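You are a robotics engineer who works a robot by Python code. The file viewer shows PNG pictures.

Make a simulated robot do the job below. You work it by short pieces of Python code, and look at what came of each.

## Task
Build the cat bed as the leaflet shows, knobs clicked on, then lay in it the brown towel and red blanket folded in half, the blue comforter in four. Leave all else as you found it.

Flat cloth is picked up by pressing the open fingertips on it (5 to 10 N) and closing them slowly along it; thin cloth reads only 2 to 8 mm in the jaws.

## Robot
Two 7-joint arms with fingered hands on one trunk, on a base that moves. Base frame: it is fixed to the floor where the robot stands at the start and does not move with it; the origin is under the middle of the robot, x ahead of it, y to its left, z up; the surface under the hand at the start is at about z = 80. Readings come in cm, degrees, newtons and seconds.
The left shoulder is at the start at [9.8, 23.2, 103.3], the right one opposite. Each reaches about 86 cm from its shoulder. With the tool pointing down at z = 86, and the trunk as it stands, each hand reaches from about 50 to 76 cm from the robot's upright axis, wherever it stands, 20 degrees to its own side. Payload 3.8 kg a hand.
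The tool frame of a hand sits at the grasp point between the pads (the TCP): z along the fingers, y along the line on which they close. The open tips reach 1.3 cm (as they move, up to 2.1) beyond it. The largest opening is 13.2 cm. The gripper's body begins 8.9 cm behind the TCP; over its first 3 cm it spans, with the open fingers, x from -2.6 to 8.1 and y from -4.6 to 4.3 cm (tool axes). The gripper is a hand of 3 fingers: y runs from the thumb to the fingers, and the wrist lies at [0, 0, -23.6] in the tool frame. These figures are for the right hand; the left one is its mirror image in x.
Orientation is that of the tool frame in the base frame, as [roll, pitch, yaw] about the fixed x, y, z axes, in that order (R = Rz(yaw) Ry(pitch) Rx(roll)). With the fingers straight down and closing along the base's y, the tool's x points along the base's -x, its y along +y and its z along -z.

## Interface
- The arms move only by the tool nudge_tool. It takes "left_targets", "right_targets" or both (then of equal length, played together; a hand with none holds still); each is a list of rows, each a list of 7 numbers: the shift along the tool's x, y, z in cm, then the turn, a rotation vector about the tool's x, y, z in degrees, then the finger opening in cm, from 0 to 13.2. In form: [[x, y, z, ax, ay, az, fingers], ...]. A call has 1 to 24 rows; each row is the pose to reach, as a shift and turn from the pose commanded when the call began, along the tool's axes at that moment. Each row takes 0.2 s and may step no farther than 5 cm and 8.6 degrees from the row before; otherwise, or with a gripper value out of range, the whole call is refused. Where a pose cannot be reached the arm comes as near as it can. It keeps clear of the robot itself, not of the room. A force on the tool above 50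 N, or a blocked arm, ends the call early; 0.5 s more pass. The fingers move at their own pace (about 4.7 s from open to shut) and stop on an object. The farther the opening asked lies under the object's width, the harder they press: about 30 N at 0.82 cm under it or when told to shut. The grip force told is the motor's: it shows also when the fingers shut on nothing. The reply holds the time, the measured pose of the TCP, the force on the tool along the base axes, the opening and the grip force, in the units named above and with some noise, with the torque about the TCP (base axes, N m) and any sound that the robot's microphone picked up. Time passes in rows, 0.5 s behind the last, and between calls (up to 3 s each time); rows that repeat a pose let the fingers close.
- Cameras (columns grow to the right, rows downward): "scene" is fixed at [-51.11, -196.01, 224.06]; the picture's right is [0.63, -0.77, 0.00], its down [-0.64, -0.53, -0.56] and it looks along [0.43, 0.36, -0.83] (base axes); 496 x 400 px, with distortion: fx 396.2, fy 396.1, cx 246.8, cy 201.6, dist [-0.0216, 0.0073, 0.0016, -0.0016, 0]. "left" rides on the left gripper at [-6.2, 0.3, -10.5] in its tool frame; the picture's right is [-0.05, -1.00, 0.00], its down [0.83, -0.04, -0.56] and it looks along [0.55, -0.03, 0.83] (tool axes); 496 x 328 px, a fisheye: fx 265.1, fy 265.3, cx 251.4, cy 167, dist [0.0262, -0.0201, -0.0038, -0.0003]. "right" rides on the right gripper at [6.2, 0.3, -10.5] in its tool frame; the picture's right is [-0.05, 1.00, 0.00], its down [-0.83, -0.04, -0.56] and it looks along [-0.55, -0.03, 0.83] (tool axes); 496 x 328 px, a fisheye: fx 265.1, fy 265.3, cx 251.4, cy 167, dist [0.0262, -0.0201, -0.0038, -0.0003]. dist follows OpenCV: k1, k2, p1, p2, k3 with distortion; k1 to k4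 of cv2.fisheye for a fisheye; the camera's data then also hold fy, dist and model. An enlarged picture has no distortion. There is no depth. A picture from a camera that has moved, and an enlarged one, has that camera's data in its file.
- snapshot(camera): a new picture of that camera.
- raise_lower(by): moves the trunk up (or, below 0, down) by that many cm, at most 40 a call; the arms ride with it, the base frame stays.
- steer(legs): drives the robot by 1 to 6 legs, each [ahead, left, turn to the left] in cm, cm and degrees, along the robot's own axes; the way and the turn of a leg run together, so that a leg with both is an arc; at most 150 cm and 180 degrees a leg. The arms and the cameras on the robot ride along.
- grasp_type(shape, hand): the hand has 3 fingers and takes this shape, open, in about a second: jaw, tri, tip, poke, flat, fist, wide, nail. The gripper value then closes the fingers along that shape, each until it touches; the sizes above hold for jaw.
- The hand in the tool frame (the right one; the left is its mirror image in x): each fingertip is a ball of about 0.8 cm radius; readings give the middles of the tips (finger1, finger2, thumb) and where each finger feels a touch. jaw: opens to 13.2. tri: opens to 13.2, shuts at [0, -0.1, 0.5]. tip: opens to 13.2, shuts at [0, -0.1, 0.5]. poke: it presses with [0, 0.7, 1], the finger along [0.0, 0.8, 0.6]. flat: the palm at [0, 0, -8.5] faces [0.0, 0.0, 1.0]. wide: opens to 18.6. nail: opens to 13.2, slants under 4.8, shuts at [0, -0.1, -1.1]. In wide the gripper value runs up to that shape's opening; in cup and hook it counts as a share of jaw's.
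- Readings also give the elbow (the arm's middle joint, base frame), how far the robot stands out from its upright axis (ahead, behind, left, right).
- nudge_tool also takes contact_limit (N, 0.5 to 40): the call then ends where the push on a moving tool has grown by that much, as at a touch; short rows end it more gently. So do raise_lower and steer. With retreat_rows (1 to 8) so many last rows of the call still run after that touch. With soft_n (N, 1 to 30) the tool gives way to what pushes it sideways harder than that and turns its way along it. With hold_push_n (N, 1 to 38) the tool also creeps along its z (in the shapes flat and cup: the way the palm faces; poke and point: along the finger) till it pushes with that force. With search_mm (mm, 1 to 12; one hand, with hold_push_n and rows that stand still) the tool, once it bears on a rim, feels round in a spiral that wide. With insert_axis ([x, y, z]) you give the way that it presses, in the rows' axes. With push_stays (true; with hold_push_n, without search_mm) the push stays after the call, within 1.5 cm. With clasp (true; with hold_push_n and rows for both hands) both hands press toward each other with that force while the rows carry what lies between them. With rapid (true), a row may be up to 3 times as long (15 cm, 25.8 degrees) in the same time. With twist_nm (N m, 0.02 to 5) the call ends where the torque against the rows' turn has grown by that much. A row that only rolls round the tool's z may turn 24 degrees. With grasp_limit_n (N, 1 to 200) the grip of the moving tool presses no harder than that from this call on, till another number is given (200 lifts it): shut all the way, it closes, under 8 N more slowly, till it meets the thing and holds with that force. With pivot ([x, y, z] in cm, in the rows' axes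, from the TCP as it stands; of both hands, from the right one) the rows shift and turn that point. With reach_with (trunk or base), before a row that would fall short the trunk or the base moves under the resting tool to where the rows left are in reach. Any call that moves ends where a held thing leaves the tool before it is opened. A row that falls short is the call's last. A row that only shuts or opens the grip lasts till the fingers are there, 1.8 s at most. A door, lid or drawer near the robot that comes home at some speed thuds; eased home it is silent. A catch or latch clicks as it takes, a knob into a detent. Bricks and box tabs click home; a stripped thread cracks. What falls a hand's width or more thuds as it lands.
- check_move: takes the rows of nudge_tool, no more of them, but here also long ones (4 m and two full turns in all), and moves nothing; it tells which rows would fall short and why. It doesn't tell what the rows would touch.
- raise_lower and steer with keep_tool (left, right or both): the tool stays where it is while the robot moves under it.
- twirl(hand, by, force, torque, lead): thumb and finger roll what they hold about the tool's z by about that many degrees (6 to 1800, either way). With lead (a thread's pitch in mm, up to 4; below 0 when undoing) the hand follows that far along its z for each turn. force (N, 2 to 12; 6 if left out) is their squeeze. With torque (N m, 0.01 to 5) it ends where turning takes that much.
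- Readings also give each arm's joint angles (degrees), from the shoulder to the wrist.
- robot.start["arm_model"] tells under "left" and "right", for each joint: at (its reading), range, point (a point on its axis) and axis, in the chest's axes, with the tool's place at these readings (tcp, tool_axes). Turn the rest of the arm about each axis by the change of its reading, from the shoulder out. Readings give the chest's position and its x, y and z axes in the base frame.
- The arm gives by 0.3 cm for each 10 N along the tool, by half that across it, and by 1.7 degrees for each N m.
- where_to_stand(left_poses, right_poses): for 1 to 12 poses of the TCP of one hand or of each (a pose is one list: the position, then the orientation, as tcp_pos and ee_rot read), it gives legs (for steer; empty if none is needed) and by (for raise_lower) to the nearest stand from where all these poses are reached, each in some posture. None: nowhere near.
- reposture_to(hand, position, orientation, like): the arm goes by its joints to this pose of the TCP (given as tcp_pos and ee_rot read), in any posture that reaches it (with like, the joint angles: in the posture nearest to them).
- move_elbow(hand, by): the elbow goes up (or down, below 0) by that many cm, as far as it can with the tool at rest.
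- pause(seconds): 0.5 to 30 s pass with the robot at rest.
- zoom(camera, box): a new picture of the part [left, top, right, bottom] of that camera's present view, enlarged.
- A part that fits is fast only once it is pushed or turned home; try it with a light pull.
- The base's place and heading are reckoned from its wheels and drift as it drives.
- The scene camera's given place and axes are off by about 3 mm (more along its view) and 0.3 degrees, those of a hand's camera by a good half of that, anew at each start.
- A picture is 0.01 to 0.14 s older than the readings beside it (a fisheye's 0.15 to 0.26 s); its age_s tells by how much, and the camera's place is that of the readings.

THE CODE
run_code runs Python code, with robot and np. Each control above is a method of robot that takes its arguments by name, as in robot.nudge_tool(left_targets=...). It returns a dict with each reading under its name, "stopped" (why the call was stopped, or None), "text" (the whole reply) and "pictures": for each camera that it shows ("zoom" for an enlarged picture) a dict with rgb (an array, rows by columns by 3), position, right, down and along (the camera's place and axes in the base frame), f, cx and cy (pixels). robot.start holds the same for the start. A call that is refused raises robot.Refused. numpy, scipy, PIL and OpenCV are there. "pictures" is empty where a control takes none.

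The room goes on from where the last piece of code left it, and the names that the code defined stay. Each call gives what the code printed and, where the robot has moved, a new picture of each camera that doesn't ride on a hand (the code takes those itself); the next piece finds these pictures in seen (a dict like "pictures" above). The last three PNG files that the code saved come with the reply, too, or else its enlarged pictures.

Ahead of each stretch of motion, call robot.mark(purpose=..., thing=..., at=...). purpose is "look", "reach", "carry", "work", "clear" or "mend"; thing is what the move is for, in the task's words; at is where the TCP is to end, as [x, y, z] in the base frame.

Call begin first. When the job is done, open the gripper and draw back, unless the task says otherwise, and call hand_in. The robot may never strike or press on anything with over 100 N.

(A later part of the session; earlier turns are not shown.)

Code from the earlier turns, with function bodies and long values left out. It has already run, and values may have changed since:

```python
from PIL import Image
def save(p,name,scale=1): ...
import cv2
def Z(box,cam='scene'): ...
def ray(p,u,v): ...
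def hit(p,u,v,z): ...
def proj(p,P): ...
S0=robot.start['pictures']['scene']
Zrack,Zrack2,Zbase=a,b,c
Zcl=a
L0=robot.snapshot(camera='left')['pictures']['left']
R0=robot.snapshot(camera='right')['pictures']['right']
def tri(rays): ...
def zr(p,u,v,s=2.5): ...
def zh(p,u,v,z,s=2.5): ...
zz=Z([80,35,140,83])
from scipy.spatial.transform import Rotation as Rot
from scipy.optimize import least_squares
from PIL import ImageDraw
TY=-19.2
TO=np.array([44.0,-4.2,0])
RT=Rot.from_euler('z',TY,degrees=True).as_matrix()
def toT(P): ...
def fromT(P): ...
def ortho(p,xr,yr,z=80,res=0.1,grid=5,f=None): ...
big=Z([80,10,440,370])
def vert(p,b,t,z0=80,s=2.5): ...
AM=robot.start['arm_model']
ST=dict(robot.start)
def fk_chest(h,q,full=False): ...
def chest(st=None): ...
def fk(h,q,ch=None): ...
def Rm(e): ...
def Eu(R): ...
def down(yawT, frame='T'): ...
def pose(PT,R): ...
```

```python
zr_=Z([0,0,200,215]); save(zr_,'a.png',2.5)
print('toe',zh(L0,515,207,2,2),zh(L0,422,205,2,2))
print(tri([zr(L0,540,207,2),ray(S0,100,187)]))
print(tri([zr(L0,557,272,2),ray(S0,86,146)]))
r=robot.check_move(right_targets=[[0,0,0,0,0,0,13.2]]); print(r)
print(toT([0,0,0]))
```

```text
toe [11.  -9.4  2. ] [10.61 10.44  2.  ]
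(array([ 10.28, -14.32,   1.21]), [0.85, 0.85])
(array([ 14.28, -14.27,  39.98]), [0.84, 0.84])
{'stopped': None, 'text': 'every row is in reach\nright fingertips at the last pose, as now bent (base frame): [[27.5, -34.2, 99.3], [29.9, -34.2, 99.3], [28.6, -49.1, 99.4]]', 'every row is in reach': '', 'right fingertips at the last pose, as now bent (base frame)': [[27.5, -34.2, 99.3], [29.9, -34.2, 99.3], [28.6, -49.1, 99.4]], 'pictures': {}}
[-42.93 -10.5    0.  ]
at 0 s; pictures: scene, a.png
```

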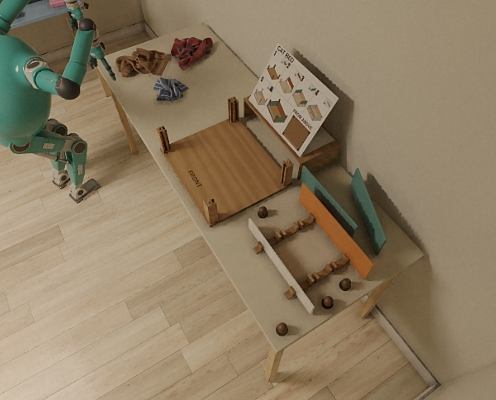

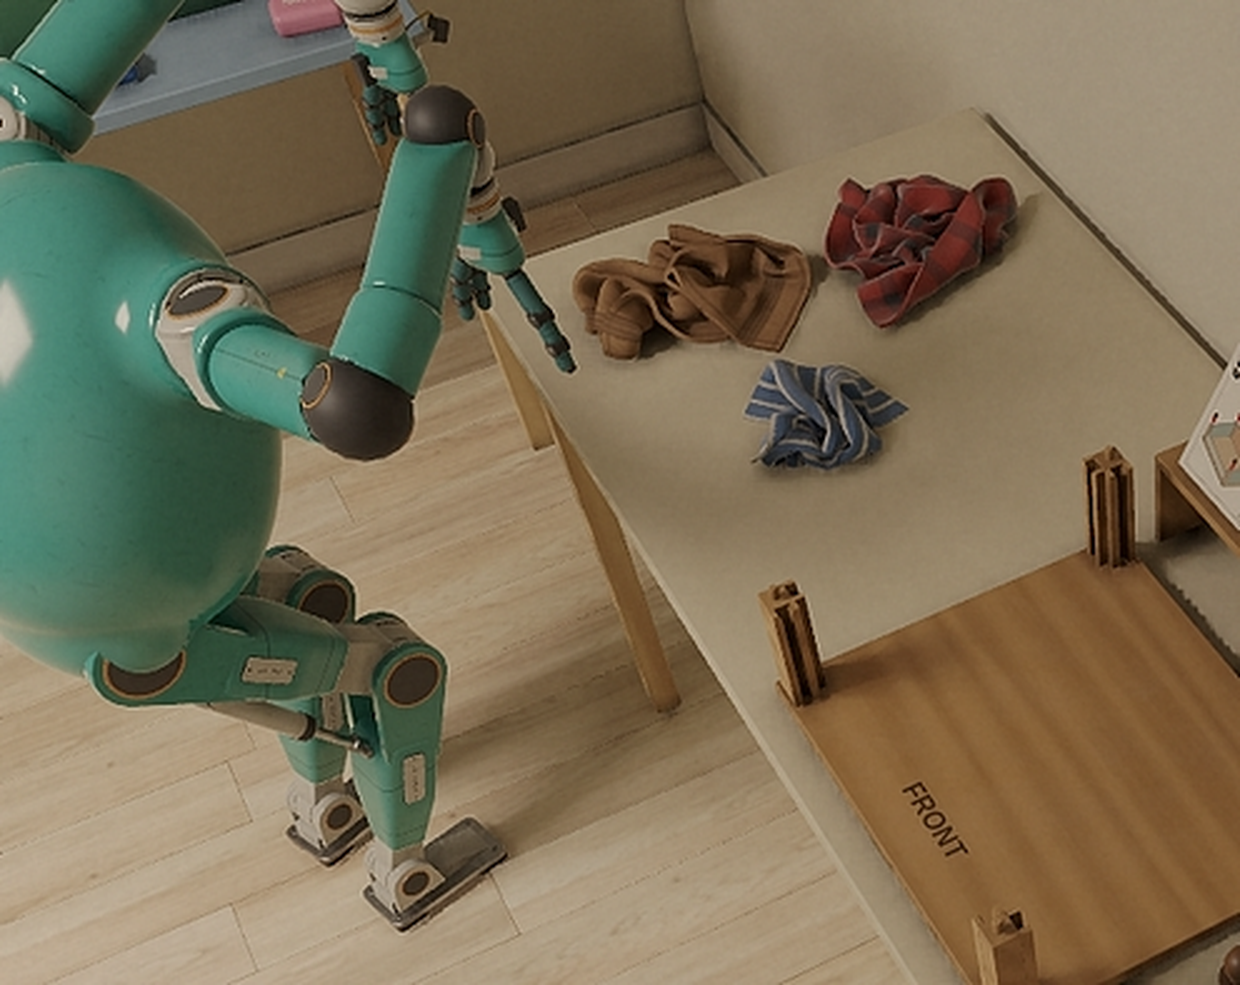

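```python
rs=[zr(zr_,u,v) for u,v in [(60,163),(120,175),(170,205),(215,250),(280,440),(277,500),(260,555),(230,600),(0,630),(50,660),(20,168)]]
rs+=[zr(L0,u,v,2) for u,v in [(430,470),(300,503),(268,540),(560,508),(595,555),(615,610),(621,650),(340,482)]]
c0,Rc0=chest()
def res(x):
    cen=c0+Rc0@np.array([x[0],0,x[1]]); ax=np.array(x[2:5]); out=[]
    for o,d in rs:
        o2=Rc0.T@(o-cen)/ax; d2=Rc0.T@d/ax; d2/=np.linalg.norm(d2)
        out.append((np.linalg.norm(np.cross(o2,d2))-1)*20)
    return out
f=least_squares(res,[0,-15,20,20,32]); print(f.x,np.round(f.fun,1))
EL=f.x
def front(c,Rc,z):
    cen=c+Rc@np.array([EL[0],0,EL[1]]); t=np.linspace(0,2*np.pi,2000)
    P=cen+np.outer(EL[2]*np.cos(t),Rc[:,0])+np.outer(EL[4]*np.sin(t),Rc[:,2])
    m=np.abs(P[:,2]-z)<1
    return P[m,0].max() if m.any() else None
print([ (z,front(c0,Rc0,z)) for z in (70,75,80,85,90,95,100)])
```

```text
[ -1.05 -17.94  19.3   20.41  28.21] [ 0.3  0.1 -0.2 -0.4 -0.5 -0.2 -0.  -0.2 -0.4  0.2  0.3 -0.4  0.5 -0.1  1.   0.4 -0.2 -0.6  0.3]
[(70, np.float64(6.840823843241875)), (75, np.float64(10.712320261768003)), (80, np.float64(13.523147366721355)), (85, np.float64(15.46126869375729)), (90, np.float64(16.64886168189217)), (95, np.float64(17.042469624964276)), (100, np.float64(16.83365866578822))]
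at 0 s; pictures: none, as the robot has not moved
```

```python
def crop(p,P,half=60,scale=5):
    u,v=proj(p,P)[0]; im=Image.fromarray(np.asarray(p['rgb']).astype(np.uint8))
    x0,y0=int(round(u-half)),int(round(v-half))
    return im.crop((x0,y0,x0+2*half,y0+2*half)).resize((2*half*scale,2*half*scale),Image.BICUBIC),(x0,y0)
def zoomat(P,cam='scene',w=82,ref=None):
    ref=ref or S0
    u,v=proj(ref,P)[0]; H,W=ref['rgb'].shape[:2]; h=w*H/W
    u=np.clip(u,w/2,W-w/2); v=np.clip(v,h/2,H-h/2)
    return Z([float(u-w/2),float(v-h/2),float(u+w/2),float(v+h/2)],cam)
def zavg(P,n=4,cam='scene',w=82,ref=None):
    ps=[zoomat(P,cam,w,ref) for i in range(n)]
    p=dict(ps[0]); p['rgb']=np.mean([q['rgb'] for q in ps],0); return p
def sheet(ims,name,cols=2):
    w=max(i.width for i in ims); h=max(i.height for i in ims); rows=(len(ims)+cols-1)//cols
    S=Image.new('RGB',(w*cols,h*rows))
    for k,i in enumerate(ims): S.paste(i,((k%cols)*w,(k//cols)*h))
    S.save(name)
posts0=dict(FL=[6.5,-84.7],BL=[43.7,-84.7],FR=[6.5,-130],BR=[43.7,-130])
ZP={}; ims=[]; OFF={}
for k,xy in posts0.items():
    P=fromT(xy+[94]); ZP[k]=zoomat(P,w=40)
    print(ZP[k]['f'],ZP[k]['rgb'].shape)
    im,OFF[k]=crop(ZP[k],P,60,5); ims.append(Image.eval(im,lambda x:min(255,int(x*1.5))))
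sheet(ims,'a.png'); print(OFF)
kn0=dict(k1=[26,-138],k2=[35.5,-183],k3=[25.3,-184.8],k4=[5.5,-184])
ZK={}; ims=[]
for k,xy in kn0.items():
    P=fromT(xy+[82]); ZK[k]=zoomat(P,w=40)
    im,OFF[k]=crop(ZK[k],P,60,5); ims.append(Image.eval(im,lambda x:min(255,int(x*1.7))))
sheet(ims,'b.png')
```

```text
4798.3 (394, 496, 3)
4822.8 (394, 496, 3)
4835.2 (394, 496, 3)
4822.8 (394, 496, 3)
{'FL': (188, 137), 'BL': (188, 137), 'FR': (189, 137), 'BR': (188, 137)}
at 0 s; pictures: a.png, b.png
```

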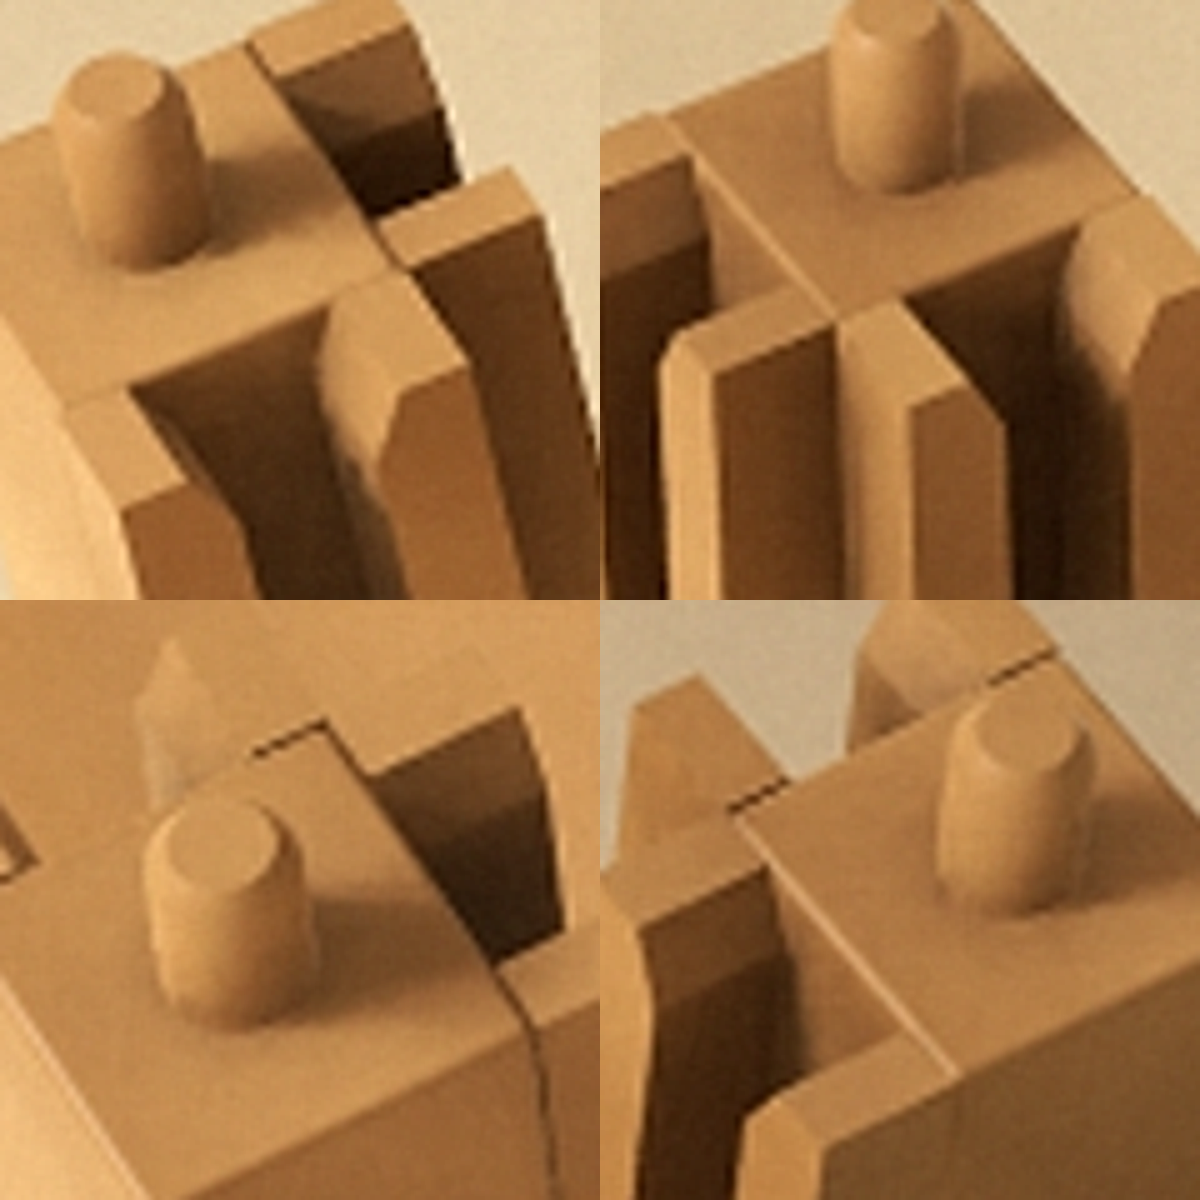

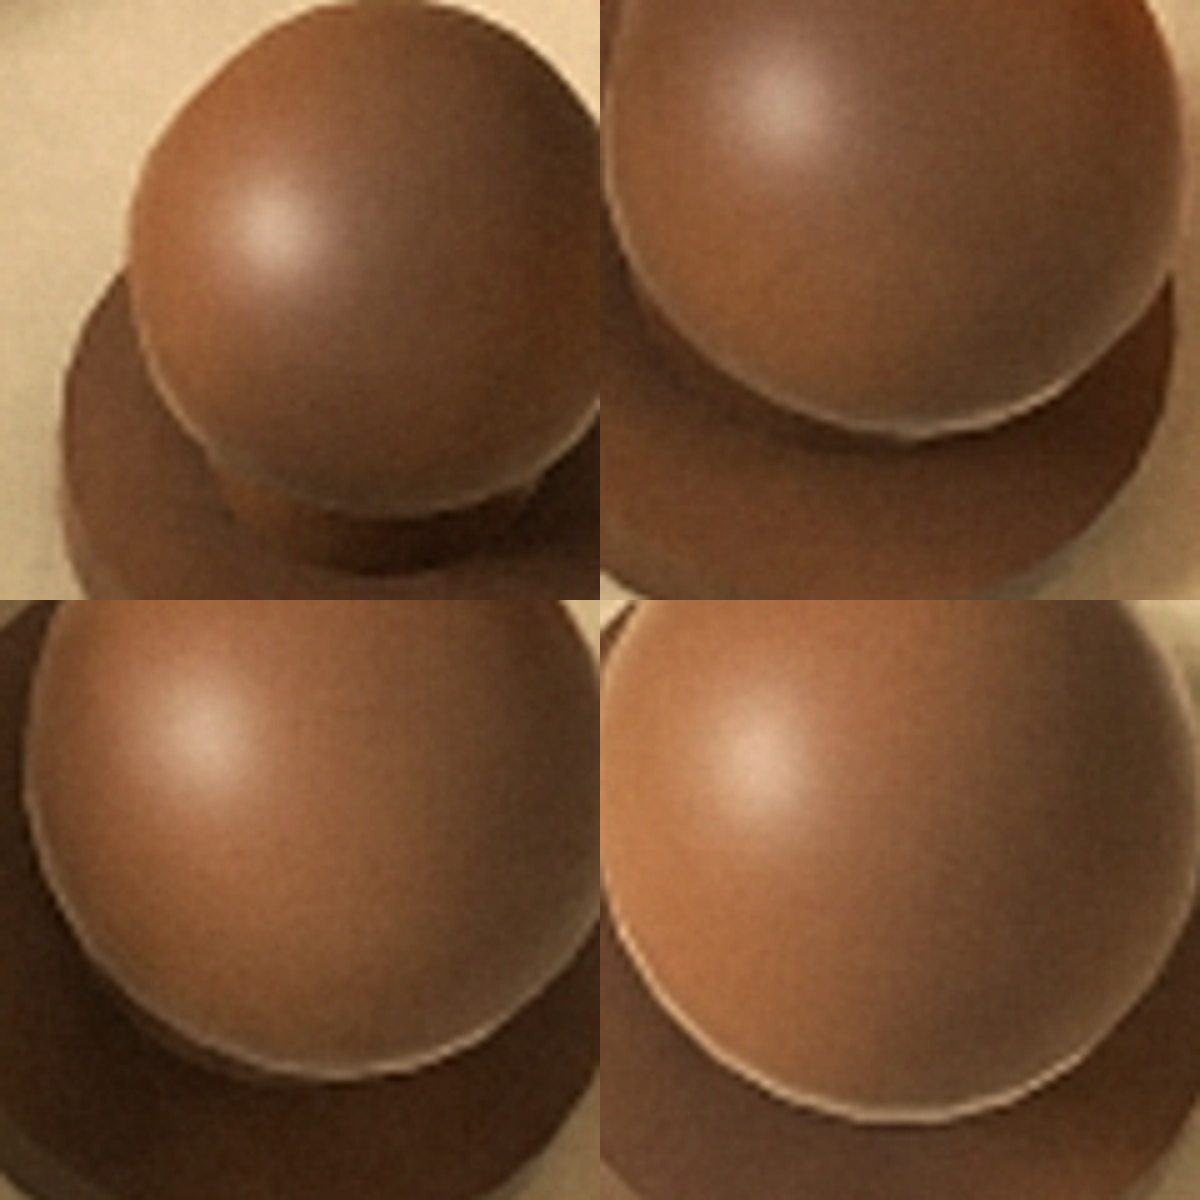

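```python
def bright(p,g=1.5,scale=1.0):
    im=Image.fromarray(np.clip(np.asarray(p['rgb'],float)*g,0,255).astype(np.uint8))
    return im.resize((int(im.width*scale),int(im.height*scale)),Image.BICUBIC) if scale!=1 else im
ims=[]
for k,xy in posts0.items():
    im,OFF[k]=crop(ZP[k],fromT(xy+[94]),100,3); ims.append(Image.eval(im,lambda x:min(255,int(x*1.5))))
sheet(ims,'a.png'); print(OFF)
ims=[]
for k,xy in kn0.items():
    im,OFF[k]=crop(ZK[k],fromT(xy+[82]),100,3); ims.append(Image.eval(im,lambda x:min(255,int(x*1.7))))
sheet(ims,'b.png'); print(OFF)
```

```text
{'FL': (148, 97), 'BL': (148, 97), 'FR': (149, 97), 'BR': (148, 97), 'k1': (188, 137), 'k2': (187, 137), 'k3': (188, 137), 'k4': (188, 137)}
{'FL': (148, 97), 'BL': (148, 97), 'FR': (149, 97), 'BR': (148, 97), 'k1': (148, 97), 'k2': (147, 97), 'k3': (148, 97), 'k4': (148, 97)}
at 0 s; pictures: a.png, b.png
```

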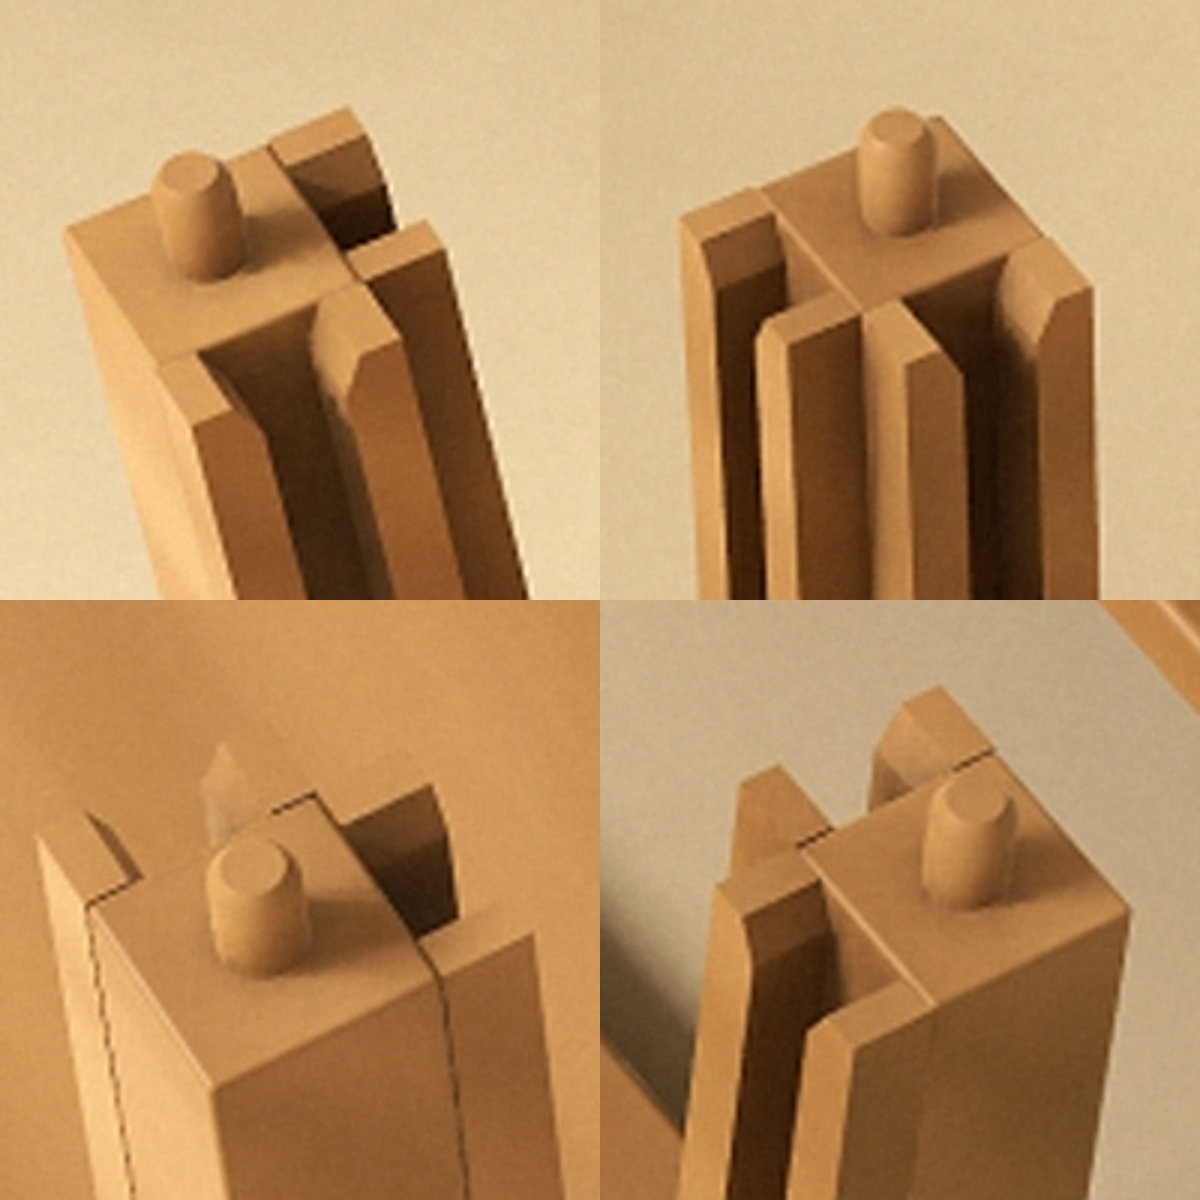

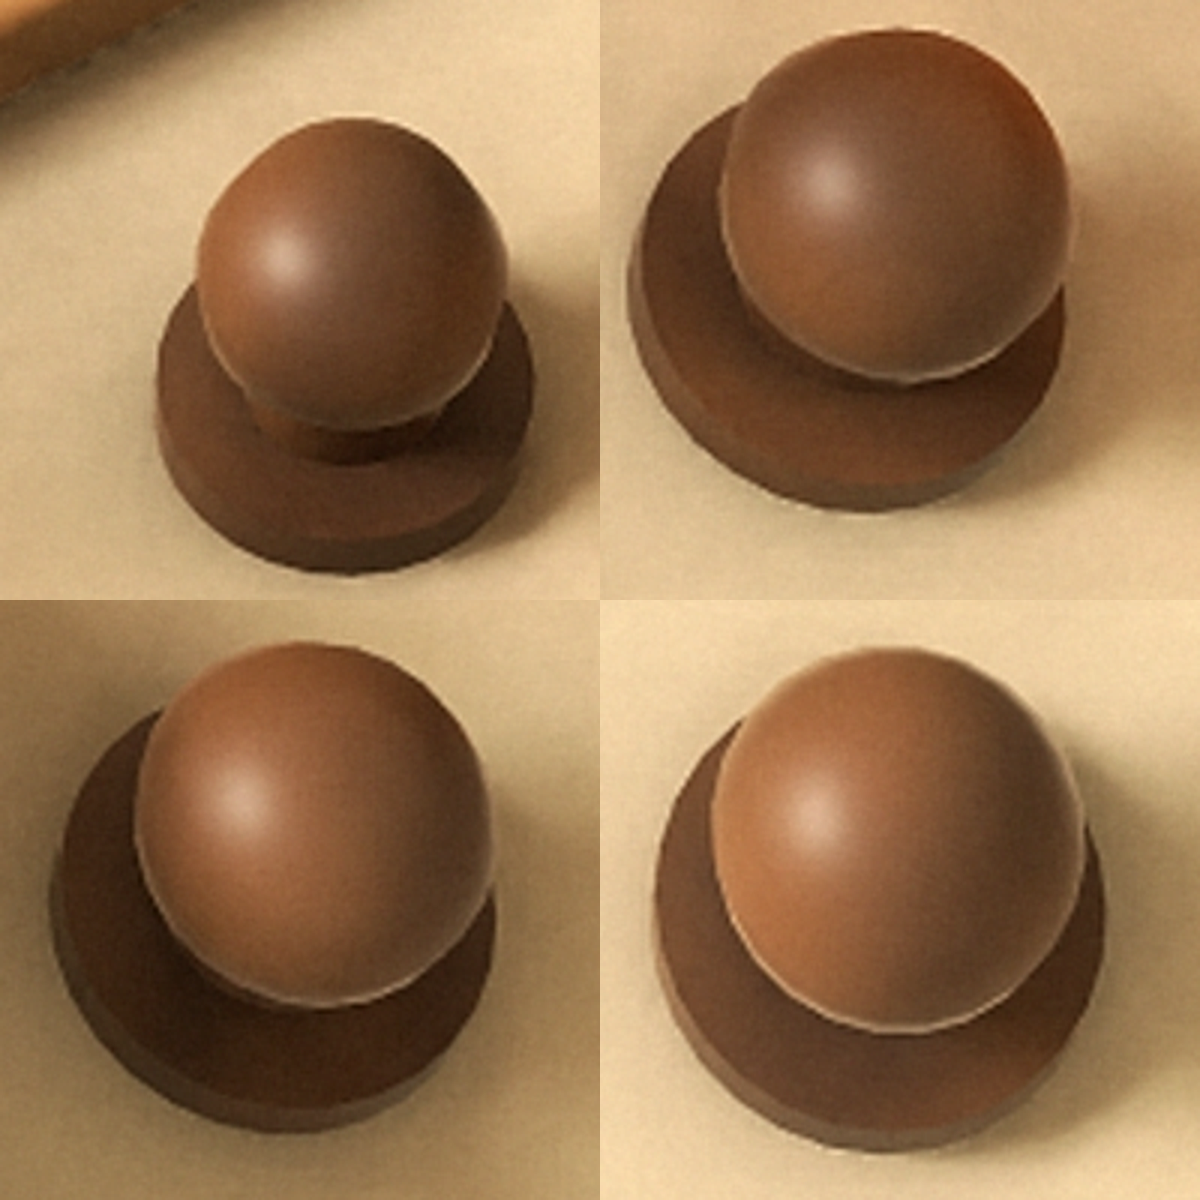

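```python
cell=dict(FL=(0,0),BL=(600,0),FR=(0,600),BR=(600,600),k1=(0,0),k2=(600,0),k3=(0,600),k4=(600,600))
def px(k,u,v): return (OFF[k][0]+(u-cell[k][0]+0.5)/3-0.5, OFF[k][1]+(v-cell[k][1]+0.5)/3-0.5)
ztop=94.5
pts=dict(FL=dict(outer=(64,233),c_back=(270,143),c_in=(362,283),c_right=(160,365),g1a=(197,352),g1b=(317,305),lipA=(193,428),lipA2=(233,408),lipB=(400,340),lipB2=(362,355),l2a=(350,106),l2a2=(366,134),l2b=(429,220),l2b2=(445,247)),
 BL=dict(outer=(940,116),c_front=(756,188),c_in=(860,313),c_right=(1045,236),lipA=(905,364),lipA2=(941,346),lipB=(1092,286),lipB2=(1057,301),l2a=(679,219),l2a2=(700,243),l2b=(768,322),l2b2=(790,346)),
 FR=dict(outer=(214,1088),c_left=(88,906),c_in=(315,794),c_back=(438,978),l2a=(432,784),l2b=(533,933),lipA=(37,834),lipA2=(86,812)),
 BR=dict(outer=(1130,909),c_left=(994,752),c_in=(800,848),c_front=(934,1004),lipA=(741,782),lipA2=(779,764),lipB=(941,686),lipB2=(904,704),l2a=(716,889),l2a2=(743,918),l2b=(828,1018),l2b2=(854,1048)))
for k in pts:
    print(k,{n:tuple(toT(hit(ZP[k],*px(k,*uv),ztop))[:2].round(2).tolist()) for n,uv in pts[k].items()})
pegtop=dict(FL=(189,174),BL=(896,127),FR=(254,866),BR=(974,799))
for k in pegtop:
    print(k,[toT(hit(ZP[k],*px(k,*pegtop[k]),z)) for z in (96,96.5,97)])
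# knobs
ball=dict(k1=(352,273,155),k2=(897,204,176),k3=(314,823,180),k4=(897,839,189))
for k,(u,v,r) in ball.items():
    o,d=ray(ZK[k],*px(k,u,v)); 
    P=hit(ZK[k],*px(k,u,v),83.5); depth=(P-o)@ZK[k]['along']
    print(k,'ball r',r/3/ZK[k]['f']*depth,[toT(hit(ZK[k],*px(k,u,v),z)) for z in (83,83.5,84)])
rim=dict(k1=[(157,410),(200,510),(270,562),(345,576),(440,555),(505,495),(532,420)],k4=[(652,930),(690,1040),(780,1128),(880,1153),(980,1130),(1070,1050)],k2=[(627,290),(660,390),(740,475),(860,512),(960,485),(1040,410)],k3=[(49,900),(80,1020),(170,1105),(285,1134),(400,1100),(475,1020)])
for k in rim:
    Q=np.array([toT(hit(ZK[k],*px(k,*uv),80))[:2] for uv in rim[k]])
    f=least_squares(lambda x:np.linalg.norm(Q-x[:2],axis=1)-x[2],list(Q.mean(0))+[2]); print(k,f.x)
```

```text
FL {'outer': (4.34, -82.6), 'c_back': (7.17, -82.51), 'c_in': (7.14, -85.3), 'c_right': (4.43, -85.27), 'g1a': (4.91, -85.31), 'g1b': (6.51, -85.35), 'lipA': (4.34, -86.45), 'lipA2': (4.9, -86.4), 'lipB': (7.13, -86.43), 'lipB2': (6.63, -86.41), 'l2a': (8.29, -82.45), 'l2a2': (8.25, -82.99), 'l2b': (8.3, -84.75), 'l2b2': (8.27, -85.27)}
BL {'outer': (45.67, -82.38), 'c_front': (42.9, -82.32), 'c_in': (42.87, -85.09), 'c_right': (45.67, -85.08), 'lipA': (42.88, -86.23), 'lipA2': (43.45, -86.18), 'lipB': (45.71, -86.22), 'lipB2': (45.17, -86.23), 'l2a': (41.74, -82.31), 'l2a2': (41.75, -82.85), 'l2b': (41.76, -84.61), 'l2b2': (41.78, -85.16)}
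FR {'outer': (4.44, -131.96), 'c_left': (4.39, -129.19), 'c_in': (7.17, -129.17), 'c_back': (7.16, -131.97), 'l2a': (8.32, -129.72), 'l2b': (8.31, -131.99), 'lipA': (4.36, -128.07), 'lipA2': (4.95, -128.09)}
BR {'outer': (45.63, -131.79), 'c_left': (45.64, -129.04), 'c_in': (42.9, -129.06), 'c_front': (42.9, -131.77), 'lipA': (42.87, -127.88), 'lipA2': (43.4, -127.89), 'lipB': (45.68, -127.89), 'lipB2': (45.16, -127.89), 'l2a': (41.72, -129.06), 'l2a2': (41.74, -129.58), 'l2b': (41.74, -131.31), 'l2b2': (41.74, -131.83)}
FL [array([  5.7 , -83.98,  96.  ]), array([  5.58, -84.48,  96.5 ]), array([  5.45, -84.98,  97.  ])]
BL [array([ 44.23, -83.77,  96.  ]), array([ 43.96, -84.27,  96.5 ]), array([ 43.68, -84.77,  97.  ])]
FR [array([   5.78, -130.62,   96.  ]), array([   5.66, -130.94,   96.5 ]), array([   5.53, -131.26,   97.  ])]
BR [array([  44.2 , -130.46,   96.  ]), array([  43.93, -130.78,   96.5 ]), array([  43.65, -131.1 ,   97.  ])]
k1 ball r 1.7854813673550616 [array([  26.33, -138.51,   83.  ]), array([  26.15, -138.77,   83.5 ]), array([  25.96, -139.03,   84.  ])]
k2 ball r 1.8165389157566076 [array([  35.69, -182.35,   83.  ]), array([  35.47, -182.45,   83.5 ]), array([  35.25, -182.56,   84.  ])]
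k3 ball r 1.8086619382919265 [array([  25.54, -184.43,   83.  ]), array([  25.35, -184.53,   83.5 ]), array([  25.17, -184.63,   84.  ])]
k4 ball r 1.8232975914069944 [array([   5.58, -183.68,   83.  ]), array([   5.47, -183.78,   83.5 ]), array([   5.35, -183.89,   84.  ])]
k1 [  26.31 -138.57    2.18]
k4 [   5.62 -183.66    2.2 ]
k2 [  35.76 -182.31    2.22]
k3 [  25.58 -184.41    2.24]
at 0 s; pictures: none, as the robot has not moved
```

```python
LOG=[]
def upd(r,show=True,hands=('left','right')):
    global ST
    for k,v in r.items():
        if k not in ('pictures',): ST[k]=v
    LOG.append({k:v for k,v in r.items() if k!='pictures'})
    if show:
        print('t',r.get('t'),'stopped:',r.get('stopped'))
        for h in hands:
            if h+'_tcp_pos' in r:
                print(' ',h,'T',toT(r[h+'_tcp_pos']),'rotT',Eu(RT.T@Rm(r[h+'_ee_rot'])).round(1),'F(T)',(np.array(r[h+'_wrist_force'])@RT).round(1),'tq',(np.array(r[h+'_wrist_torque'])@RT).round(2),'w',r[h+'_grip_width'],'gf',r[h+'_finger_force'],'q',r.get(h+'_joint angles'))
        known=('stopped','text','t','pictures','trunk travel left (down, up)','robot x, y, heading','stands out','chest position','chest axes')
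        for k,v in r.items():
            if k in known: continue
            if any(k==h+'_'+s for h in ('left','right') for s in ('tcp_pos','ee_rot','wrist_force','wrist_torque','grip_width','finger_force','shape','fingertips','joint angles','elbow')): continue
            print('   *',k,':',v)
    return r
def base():
    x,y,h=ST['robot x, y, heading']; return toT([x,y,0])[:2],h-TY
def mark(purpose,thing,PT): robot.mark(purpose=purpose,thing=thing,at=[float(x) for x in fromT(PT).round(1)])
mark('reach','orange back panel',[43.8,-162.8,91])
r=upd(robot.raise_lower(by=14)); print(r['text'])
```

```text
t 2.3 stopped: None
  left T [  0.03  -1.46 112.29] rotT [ 179.8   -0.3 -160.8] F(T) [-0.  -0.2  0. ] tq [ 0.04 -0.01 -0.01] w 13.2 gf 0.1 q [119.5, 29.0, -67.3, 78.6, -73.1, 102.0, -11.4]
  right T [ -2.09 -40.41 113.64] rotT [-179.9    0.1 -161. ] F(T) [0.1 0.  0.3] tq [-0.01  0.03 -0.01] w 13.2 gf 0.1 q [-19.2, 103.0, 63.8, 114.7, -63.3, 111.5, 125.4]
t: 2.3
left_tcp_pos: [43.55, -5.59, 112.29]
left_ee_rot: [179.8, -0.3, 180.0]
left_wrist_force: [-0.1, -0.2, 0.0]
left_wrist_torque: [0.04, -0.02, -0.01]
left_grip_width: 13.2
left_finger_force: 0.1
left_shape: jaw
left_fingertips: [[-1.23, 7.42, 0.44], [1.18, 7.43, 0.52], [-0.04, -7.49, 0.39]]
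left_joint angles: [119.5, 29.0, -67.3, 78.6, -73.1, 102.0, -11.4]
left_elbow: [35.1, 22.21, 129.0]
right_tcp_pos: [28.74, -41.68, 113.64]
right_ee_rot: [-179.9, 0.1, 179.8]
right_wrist_force: [0.1, 0.0, 0.3]
right_wrist_torque: [0.0, 0.03, -0.01]
right_grip_width: 13.2
right_finger_force: 0.1
right_shape: jaw
right_fingertips: [[1.17, 7.37, 0.48], [-1.24, 7.33, 0.52], [-0.03, -7.47, 0.36]]
right_joint angles: [-19.2, 103.0, 63.8, 114.7, -63.3, 111.5, 125.4]
right_elbow: [4.9, -55.18, 125.1]
trunk travel left (down, up): [-45.9, 2.2]
robot x, y, heading: [0.03, -0.31, 0.0]
stands out: [52.0, 28.0, 31.0, 62.0]
chest position: [0.25, 0.0, 116.43]
chest axes: [[0.9743, 0.0001, -0.2253], [-0.0001, 1.0, 0.0001], [0.2253, -0.0001, 0.9743]]
at 2 s; pictures: scene
```

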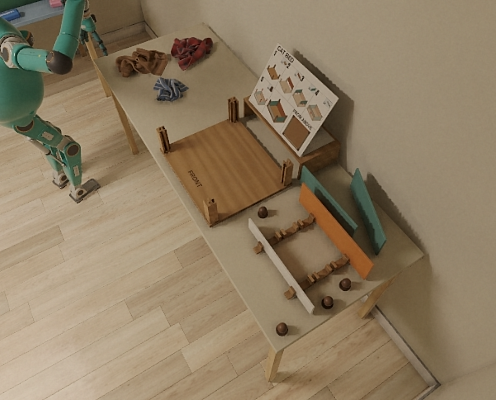

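```python
def rodr(a,th):
    K=np.array([[0,-a[2],a[1]],[a[2],0,-a[0]],[-a[1],a[0],0]]); return np.eye(3)+np.sin(th)*K+(1-np.cos(th))*K@K
_M={h:dict(p=np.array(AM[h]['point']),a=np.array([np.array(a)/np.linalg.norm(a) for a in AM[h]['axis']]),at=np.array(AM[h]['at']),rng=np.array(AM[h]['range']),tcp=np.array(AM[h]['tcp']),Rt=Rot.from_matrix(np.array(AM[h]['tool_axes']).T).as_matrix()) for h in AM}
def fk_chest(h,q,full=False):
    m=_M[h]; R=np.eye(3); t=np.zeros(3); pts=[]; axs=[]
    for i in range(7):
        p=m['p'][i]; a=m['a'][i]
        pts.append(R@p+t); axs.append(R@a)
        Ri=rodr(a,np.radians(q[i]-m['at'][i])); t=R@(p-Ri@p)+t; R=R@Ri
    P=R@m['tcp']+t; Rt=R@m['Rt']
    return (P,Rt,np.array(pts),np.array(axs)) if full else (P,Rt)
def ik(h,P,R,q0,ch=None,it=60,k0=0.15):
    c,Rc=ch or chest(); Pd=Rc.T@(np.array(P)-c); Rd=Rc.T@R; q=np.array(q0,float); rng=_M[h]['rng']
    for i in range(it):
        p,Rr,pts,axs=fk_chest(h,q,True)
        e=np.r_[Pd-p,20*Rot.from_matrix(Rd@Rr.T).as_rotvec()]
        J=np.vstack([np.cross(axs,p-pts).T,20*axs.T])
        Jp=J.T@np.linalg.inv(J@J.T+2.0*np.eye(6))
        lo=q-rng[:,0]; hi=rng[:,1]-q
        g=np.radians(np.maximum(0,30-lo)-np.maximum(0,30-hi))*k0
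        dq=Jp@e+((np.eye(7)-np.linalg.pinv(J)@J)@g if i<it-6 else 0)
        n=np.abs(dq).max(); dq*=min(1,0.25/max(n,1e-9))
        q=np.clip(q+np.degrees(dq),rng[:,0],rng[:,1])
    p,Rr,pts,axs=fk_chest(h,q,True)
    err=np.linalg.norm(np.r_[Pd-p,20*Rot.from_matrix(Rd@Rr.T).as_rotvec()])
    return q,err,c+Rc@pts[3]
CH_LOCAL=(np.array([0.22,0.3,116.43]),np.array(ST['chest axes']).T)
def chest_at(X,Y,hd):
    Rz=Rot.from_euler('z',hd+TY,degrees=True).as_matrix()
    return fromT([X,Y,0])+Rz@np.array([0.22,0,116.43]),Rz@CH_LOCAL[1]
def RTd(yaw,tilt=0,roll=0):
    # tool down with the given yaw in the table frame, then turned about its own y (tilt) and x (roll)
    return RT@Rm([180,0,yaw])@Rm([0,tilt,0])@Rm([roll,0,0])
QR=np.array([40,45,20,70,-20,90,30.]); 
def test(h,stand,poses,q0=None):
    ch=chest_at(*stand); q=np.array(q0 if q0 is not None else ST[h+'_joint angles'],float)
    for n,PT,R in poses:
        q,e,el=ik(h,fromT(PT),R,q,ch); print('  %-10s err %.2f'%(n,e),q.round(0),'elbow',toT(el).round(0))
for stand in [(-20,-150,20),(-20,-145,0),(-20,-155,35)]:
    print(stand); test('right',stand,[('orange',[43.8,-162.8,91],RTd(-90)),('up',[43.8,-162.8,107.5],RTd(-90)),('teal1',[49.9,-151,90],RTd(-90)),('up',[45,-151,107.5],RTd(-90)),('white',[18,-162.8,85],RTd(-90)),('k4',[5.6,-183.7,83],RTd(180)),('k2',[35.8,-182.3,83],RTd(180))])
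for stand in [(-20,-95,20),(-20,-105,30),(-20,-115,40),(-20,-125,40)]:
    print(stand); test('right',stand,[('back up',[44.3,-107,107.5],RTd(-90)),('back',[44.3,-107,91.5],RTd(-90)),('sideR up',[25,-130.5,107.5],RTd(180)),('sideR',[25,-130.5,91.5],RTd(180)),('sideL up',[25,-83.8,107.5],RTd(180)),('sideL',[25,-83.8,91.5],RTd(180)),('front up',[5.8,-107,101],RTd(-90)),('front',[5.8,-107,85.5],RTd(-90))])
```

```text
(-20, -150, 20)
  orange     err 8.40 [-66. 147.  60.  66. -56.  65.  37.] elbow [  18. -183.  127.]
  up         err 5.88 [-56. 147.  68.  58. -57.  88.  36.] elbow [  17. -182.  130.]
  teal1      err 27.23 [-66. 147.  62.  48. -50.  68.  38.] elbow [  18. -183.  127.]
  up         err 19.14 [-60. 147.  78.  51. -61.  90.  45.] elbow [  17. -182.  129.]
  white      err 0.00 [-53. 145.  43. 130. -91.  44.  94.] elbow [  16. -184.  130.]
  k4         err 3.42 [ -45.   59.   31.  144. -117.   87.  136.] elbow [ -17. -203.  110.]
  k2         err 0.00 [  28.   78.  -19.   94. -102.   86.  126.] elbow [  10. -197.  109.]
(-20, -145, 0)
  orange     err 27.90 [-66. 147.  69.  57. -58.  69.  31.] elbow [   5. -188.  127.]
  up         err 26.51 [-61. 147.  80.  47. -61.  90.  28.] elbow [   4. -188.  129.]
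  teal1      err 42.63 [-66. 147.  72.  53. -60.  68.  40.] elbow [   5. -188.  127.]
  up         err 35.12 [-59. 147.  83.  52. -62.  88.  42.] elbow [   4. -187.  130.]
  white      err 5.94 [-66. 147.  65. 114. -85.  54.  72.] elbow [   5. -189.  127.]
  k4         err 0.00 [-38. 117.  16. 133. -99.  47. 141.] elbow [ -10. -198.  127.]
  k2         err 13.73 [-66. 147.  46.  61. -43.  53.  97.] elbow [   4. -189.  126.]
(-20, -155, 35)
  orange     err 0.00 [-54. 143.  38.  82. -50.  56.  45.] elbow [  24. -179.  130.]
  up         err 0.00 [-42. 136.  51.  76. -56.  84.  46.] elbow [  22. -183.  133.]
  teal1      err 15.09 [-66. 147.  54.  50. -45.  66.  40.] elbow [  25. -177.  126.]
  up         err 5.77 [-56. 147.  68.  58. -57.  88.  50.] elbow [  24. -176.  130.]
  white      err 0.00 [-49. 137.  35. 139. -99.  44. 111.] elbow [  23. -183.  130.]
  k4         err 10.20 [ -57.   33.   34.  144. -126.   91.  133.] elbow [ -19. -202.  108.]
  k2         err 0.00 [ -10.   77.   16.  105. -103.   86.  134.] elbow [  12. -201.  110.]
(-20, -95, 20)
  back up    err 7.36 [-57. 147.  70.  56. -58.  89.  36.] elbow [  17. -127.  130.]
  back       err 9.54 [-66. 147.  61.  64. -56.  67.  37.] elbow [  18. -128.  127.]
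  sideR up   err 0.00 [-40.  98.  69. 109. -73. 102. 129.] elbow [   1. -147.  124.]
  sideR      err 0.00 [-36.  97.  38. 116. -85.  77. 130.] elbow [   1. -147.  122.]
  sideL up   err 16.52 [-49. 147.  81.  89. -57.  80. 172.] elbow [  15. -126.  133.]
  sideL      err 19.22 [-61. 147.  72.  97. -71.  62. 172.] elbow [  17. -127.  129.]
  front up   err 5.65 [-39. 129.  75. 144. -63.  72. 104.] elbow [  10. -136.  133.]
  front      err 6.40 [ -60.  147.   52.  144. -111.   52.  127.] elbow [  17. -128.  128.]
(-20, -105, 30)
  back up    err 4.41 [-55. 147.  67.  61. -57.  87.  47.] elbow [  22. -130.  131.]
  back       err 6.68 [-66. 147.  61.  68. -58.  66.  49.] elbow [  23. -131.  127.]
  sideR up   err 0.00 [-42.  94.  76. 121. -70. 104. 149.] elbow [   8. -154.  123.]
  sideR      err 0.00 [-37.  91.  42. 128. -89.  81. 149.] elbow [   7. -154.  120.]
  sideL up   err 19.37 [-47. 147.  75.  83. -55.  78. 172.] elbow [  20. -130.  134.]
  sideL      err 22.10 [-59. 147.  67.  92. -66.  60. 172.] elbow [  22. -130.  130.]
  front up   err 1.69 [-40. 144.  78. 144. -63.  66. 123.] elbow [  19. -132.  135.]
  front      err 7.59 [ -66.  147.   67.  144. -107.   59.  142.] elbow [  23. -130.  127.]
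(-20, -115, 40)
  back up    err 3.52 [-54. 147.  65.  61. -56.  87.  55.] elbow [  25. -132.  131.]
  back       err 5.74 [-66. 147.  59.  68. -57.  66.  57.] elbow [  27. -133.  127.]
  sideR up   err 0.00 [-44.  94.  80. 129. -66. 103. 167.] elbow [  16. -158.  123.]
  sideR      err 0.00 [-37.  92.  42. 136. -90.  81. 168.] elbow [  16. -159.  120.]
  sideL up   err 22.90 [-49. 147.  72.  73. -53.  79. 172.] elbow [  24. -132.  133.]
  sideL      err 25.44 [-59. 147.  64.  83. -61.  59. 172.] elbow [  26. -132.  129.]
  front up   err 2.91 [-45. 147.  81. 136. -64.  67. 133.] elbow [  23. -133.  135.]
  front      err 10.48 [ -66.  147.   72.  138. -101.   59.  149.] elbow [  27. -132.  127.]
(-20, -125, 40)
  back up    err 17.42 [-61. 147.  76.  47. -60.  91.  58.] elbow [  26. -142.  129.]
  back       err 18.84 [-66. 147.  64.  56. -55.  69.  60.] elbow [  27. -143.  127.]
  sideR up   err 1.55 [-19. 115.  51. 125. -62.  90. 172.] elbow [  21. -160.  130.]
  sideR      err 1.94 [-20. 133.  14. 132. -73.  47. 172.] elbow [  21. -153.  135.]
  sideL up   err 35.49 [-51. 147.  73.  63. -53.  79. 172.] elbow [  25. -142.  132.]
  sideL      err 37.67 [-61. 147.  67.  73. -61.  62. 172.] elbow [  26. -142.  129.]
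  front up   err 12.16 [-50. 147.  85. 120. -65.  70. 130.] elbow [  24. -142.  133.]
  front      err 19.13 [-66. 147.  77. 124. -93.  61. 144.] elbow [  27. -142.  127.]
at 2 s; pictures: none, as the robot has not moved
```

```python
QN=[80,45,-45,70,-70,90,60]
for stand in [(-20,-150,15),(-20,-145,0),(-20,-155,35)]:
    print(stand); test('right',stand,[('orange',[43.8,-162.8,91],RTd(-90)),('up',[43.8,-162.8,107.5],RTd(-90)),('teal1',[49.9,-151,90],RTd(-90)),('up',[45,-151,107.5],RTd(-90)),('white',[18,-162.8,85],RTd(-90)),('k4',[5.6,-183.7,83],RTd(180)),('k2',[35.8,-182.3,83],RTd(180))],QN)
for stand in [(-20,-95,20),(-20,-105,30),(-20,-115,40)]:
    print(stand); test('right',stand,[('back up',[44.3,-107,107.5],RTd(-90)),('back',[44.3,-107,91.5],RTd(-90)),('sideR up',[25,-130.5,107.5],RTd(180)),('sideR',[25,-130.5,91.5],RTd(180)),('sideL up',[25,-83.8,107.5],RTd(180)),('sideL',[25,-83.8,91.5],RTd(180)),('front up',[5.8,-107,101],RTd(-90)),('front',[5.8,-107,85.5],RTd(-90))],QN)
for n,(u,v) in dict(corner=(1098,963),wall1=(930,778),wall2=(1050,998)).items(): print(n,toT(zh(S0,u,v,0)))
```

```text
(-20, -150, 15)
  orange     err 0.00 [ 86.  57. -68.  70. -91.  87.  46.] elbow [  21. -182.  116.]
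  up         err 0.00 [114.  61. -89.  65. -71.  94.  42.] elbow [  20. -181.  128.]
  teal1      err 0.41 [100.  21. -90.  11. -74.  84.  25.] elbow [  21. -161.  116.]
  up         err 0.00 [ 119.   40. -100.   45.  -62.   92.   41.] elbow [  21. -169.  129.]
  white      err 0.00 [ 110.   72. -117.  133.  -99.   55.   96.] elbow [  18. -187.  126.]
  k4         err 5.33 [  86.  124. -122.  144. -120.   50.  154.] elbow [  -6. -202.  127.]
  k2         err 0.00 [  95.   85. -110.   91.  -76.   56.  124.] elbow [  13. -194.  123.]
(-20, -145, 0)
  orange     err 0.00 [ 94.  35. -71.  45. -93.  88.  29.] elbow [  16. -175.  116.]
  up         err 0.00 [115.  36. -87.  36. -73.  97.  24.] elbow [  16. -172.  127.]
  teal1      err 3.79 [103.   9. -91.   8. -73.  79.  19.] elbow [  16. -159.  115.]
  up         err 1.44 [119.  19. -93.  20. -67.  96.  26.] elbow [  15. -162.  126.]
  white      err 0.00 [ 105.   64. -107.  122.  -94.   60.   79.] elbow [  10. -187.  124.]
  k4         err 0.00 [  94.  108. -118.  138. -107.   53.  140.] elbow [ -11. -200.  125.]
  k2         err 0.00 [  96.   64. -106.   70.  -70.   62.  110.] elbow [  10. -189.  120.]
(-20, -155, 35)
  orange     err 0.00 [ 65.  83. -52.  91. -89.  86.  59.] elbow [  26. -187.  117.]
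  up         err 0.00 [100.  89. -73.  87. -76.  98.  57.] elbow [  25. -186.  126.]
  teal1      err 0.00 [ 90.  61. -80.  60. -83.  81.  53.] elbow [  30. -173.  118.]
  up         err 0.00 [115.  70. -94.  72. -69.  92.  59.] elbow [  27. -175.  129.]
  white      err 1.09 [  97.   91. -111.  144. -109.   61.  112.] elbow [  25. -187.  124.]
  k4         err 14.80 [  73.  147. -136.  144. -138.   41.  162.] elbow [  -2. -201.  132.]
  k2         err 0.00 [  82.  111. -107.  108.  -81.   50.  134.] elbow [  17. -196.  126.]
(-20, -95, 20)
  back up    err 0.00 [110.  68. -85.  70. -74.  95.  45.] elbow [  22. -126.  127.]
  back       err 0.00 [ 96.  66. -88.  76. -79.  77.  48.] elbow [  23. -127.  121.]
  sideR up   err 0.00 [100. 123. -77. 115. -69.  94. 126.] elbow [  -1. -146.  128.]
  sideR      err 0.00 [ 88. 118. -96. 121. -81.  65. 128.] elbow [   2. -145.  127.]
  sideL up   err 0.00 [ 146.   41. -122.   92.  -41.   66.  164.] elbow [  15. -110.  141.]
  sideL      err 0.00 [ 139.   28. -138.   96.  -37.   40.  161.] elbow [  16. -103.  136.]
  front up   err 11.60 [ 145.   91. -113.  144.  -67.   70.  106.] elbow [  11. -136.  134.]
  front      err 12.11 [ 109.   72. -122.  144. -120.   61.  132.] elbow [  21. -129.  126.]
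(-20, -105, 30)
  back up    err 0.00 [110.  72. -84.  75. -74.  95.  57.] elbow [  26. -130.  128.]
  back       err 0.00 [ 95.  70. -88.  81. -79.  77.  60.] elbow [  27. -131.  121.]
  sideR up   err 0.00 [ 98. 128. -73. 127. -65.  93. 142.] elbow [   5. -152.  128.]
  sideR      err 0.00 [ 86. 123. -94. 133. -85.  64. 147.] elbow [   8. -151.  128.]
  sideL up   err 0.00 [ 146.   36. -127.   82.  -35.   68.  166.] elbow [  17. -111.  140.]
  sideL      err 0.00 [ 137.   24. -140.   86.  -30.   44.  164.] elbow [  17. -105.  135.]
  front up   err 7.94 [ 144.   71. -109.  144.  -66.   60.  127.] elbow [  20. -130.  139.]
  front      err 6.81 [ 109.   55. -114.  144. -114.   62.  152.] elbow [  27. -122.  125.]
(-20, -115, 40)
  back up    err 0.00 [109.  73. -83.  75. -74.  96.  66.] elbow [  30. -133.  127.]
  back       err 0.00 [ 94.  71. -88.  81. -79.  77.  68.] elbow [  31. -133.  121.]
  sideR up   err 0.00 [ 92. 130. -64. 134. -61.  90. 159.] elbow [  12. -157.  130.]
  sideR      err 0.00 [ 76. 123. -84. 141. -87.  62. 166.] elbow [  16. -155.  129.]
  sideL up   err 0.00 [ 140.   32. -128.   68.  -34.   73.  169.] elbow [  18. -112.  137.]
  sideL      err 0.00 [ 130.   24. -137.   73.  -32.   52.  169.] elbow [  19. -108.  131.]
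  front up   err 0.00 [ 143.   60. -108.  144.  -66.   58.  137.] elbow [  23. -126.  140.]
  front      err 0.00 [ 109.   48. -108.  142. -106.   61.  158.] elbow [  29. -119.  124.]
corner [  77.75 -234.49    0.  ]
wall1 [  73.97 -185.84    0.  ]
wall2 [  64.33 -234.      0.  ]
at 2 s; pictures: none, as the robot has not moved
```

```python
def margin(h,stand,poses,q0):
    ch=chest_at(*stand); q=np.array(q0,float); m=1e9; rng=_M[h]['rng']; qs=[]
    for PT,R in poses:
        q,e,el=ik(h,fromT(PT),R,q,ch,it=25)
        mm=min((q-rng[:,0]-np.array([0,0,0,15,0,0,0])).min(),(rng[:,1]-q).min()) if e<0.1 else -e
        m=min(m,mm); qs.append(q)
    return m
sets=dict(orange=[([43.8,-162.8,91],RTd(-90)),([43.8,-162.8,107.5],RTd(-90)),([44.3,-107,107.5],RTd(-90))],
 teal1R=[([49.9,-151,90],RTd(-90)),([49.9,-151,106],RTd(-90)),([25,-130.5,107.5],RTd(180)),([25,-130.5,91.5],RTd(180))],
 teal1L=[([49.9,-151,90],RTd(-90)),([49.9,-151,106],RTd(-90)),([25,-83.8,107.5],RTd(0))],
 teal2=[([61.8,-162.7,90],RTd(-112.6)),([61.8,-162.7,96],RTd(-112.6))])
import time; t0=time.time()
for n,ps in sets.items():
    print(n)
    Ys=list(range(-165,-109,5)); print('   ',Ys)
    for hd in (0,15,30,45,60):
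        print(hd,[int(round(margin('right',(-20,Y,hd),ps,QN))) for Y in Ys])
print(time.time()-t0)
```

```text
orange
    [-165, -160, -155, -150, -145, -140, -135, -130, -125, -120, -115, -110]
0 [-34, -30, -24, -23, -19, -15, -13, -10, -8, -6, -4, -4]
15 [-29, -24, -20, -18, -13, -11, -8, -6, -4, -2, 0, -56]
30 [-23, -18, -16, -12, -9, -7, -4, -2, 7, 7, 6, 6]
45 [-15, -14, -11, -7, -5, -2, -26, -19, -12, -5, -1, 4]
60 [-11, -9, -6, -3, -1, -16, -7, -3, 0, 4, -3, -6]
teal1R
    [-165, -160, -155, -150, -145, -140, -135, -130, -125, -120, -115, -110]
0 [-12, -8, -7, -5, -4, -4, -3, -3, -3, -3, -4, -5]
15 [-6, -4, -2, -2, -35, -1, -2, -2, -1, 1, 0, -1]
30 [-1, -2, -2, -3, -3, -4, -5, -5, -4, -1, 4, 10]
45 [-4, -5, -7, -8, -9, -9, -8, -1, 0, 0, -2, -8]
60 [-9, -11, -11, -3, -3, -3, -3, -2, -6, -18, -25, -27]
teal1L
    [-165, -160, -155, -150, -145, -140, -135, -130, -125, -120, -115, -110]
0 [-52, -47, -41, -36, -26, -25, -22, -16, -12, -9, -5, -5]
15 [-42, -38, -27, -25, -24, -19, -13, -11, -7, -4, -1, -1]
30 [-38, -33, -27, -23, -19, -14, -10, -7, -4, 0, 12, 11]
45 [-32, -27, -22, -18, -13, -9, -6, -3, 10, -26, -19, -13]
60 [-26, -21, -16, -11, -8, -40, -33, -26, -18, -11, -5, -1]
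teal2
    [-165, -160, -155, -150, -145, -140, -135, -130, -125, -120, -115, -110]
0 [-15, -13, -12, -12, -11, -11, -11, -12, -12, -13, -15, -16]
15 [-10, -8, -8, -7, -7, -7, -7, -7, -8, -9, -10, -11]
30 [-5, -4, -3, -3, -3, -3, -3, -4, -5, -6, -8, -10]
45 [-1, 0, 0, 6, 4, 0, -1, -2, -3, -5, -7, -9]
60 [23, 25, 28, 29, 26, 19, 3, -1, -3, -4, -6, -9]
4.404000282287598
at 2 s; pictures: none, as the robot has not moved
```

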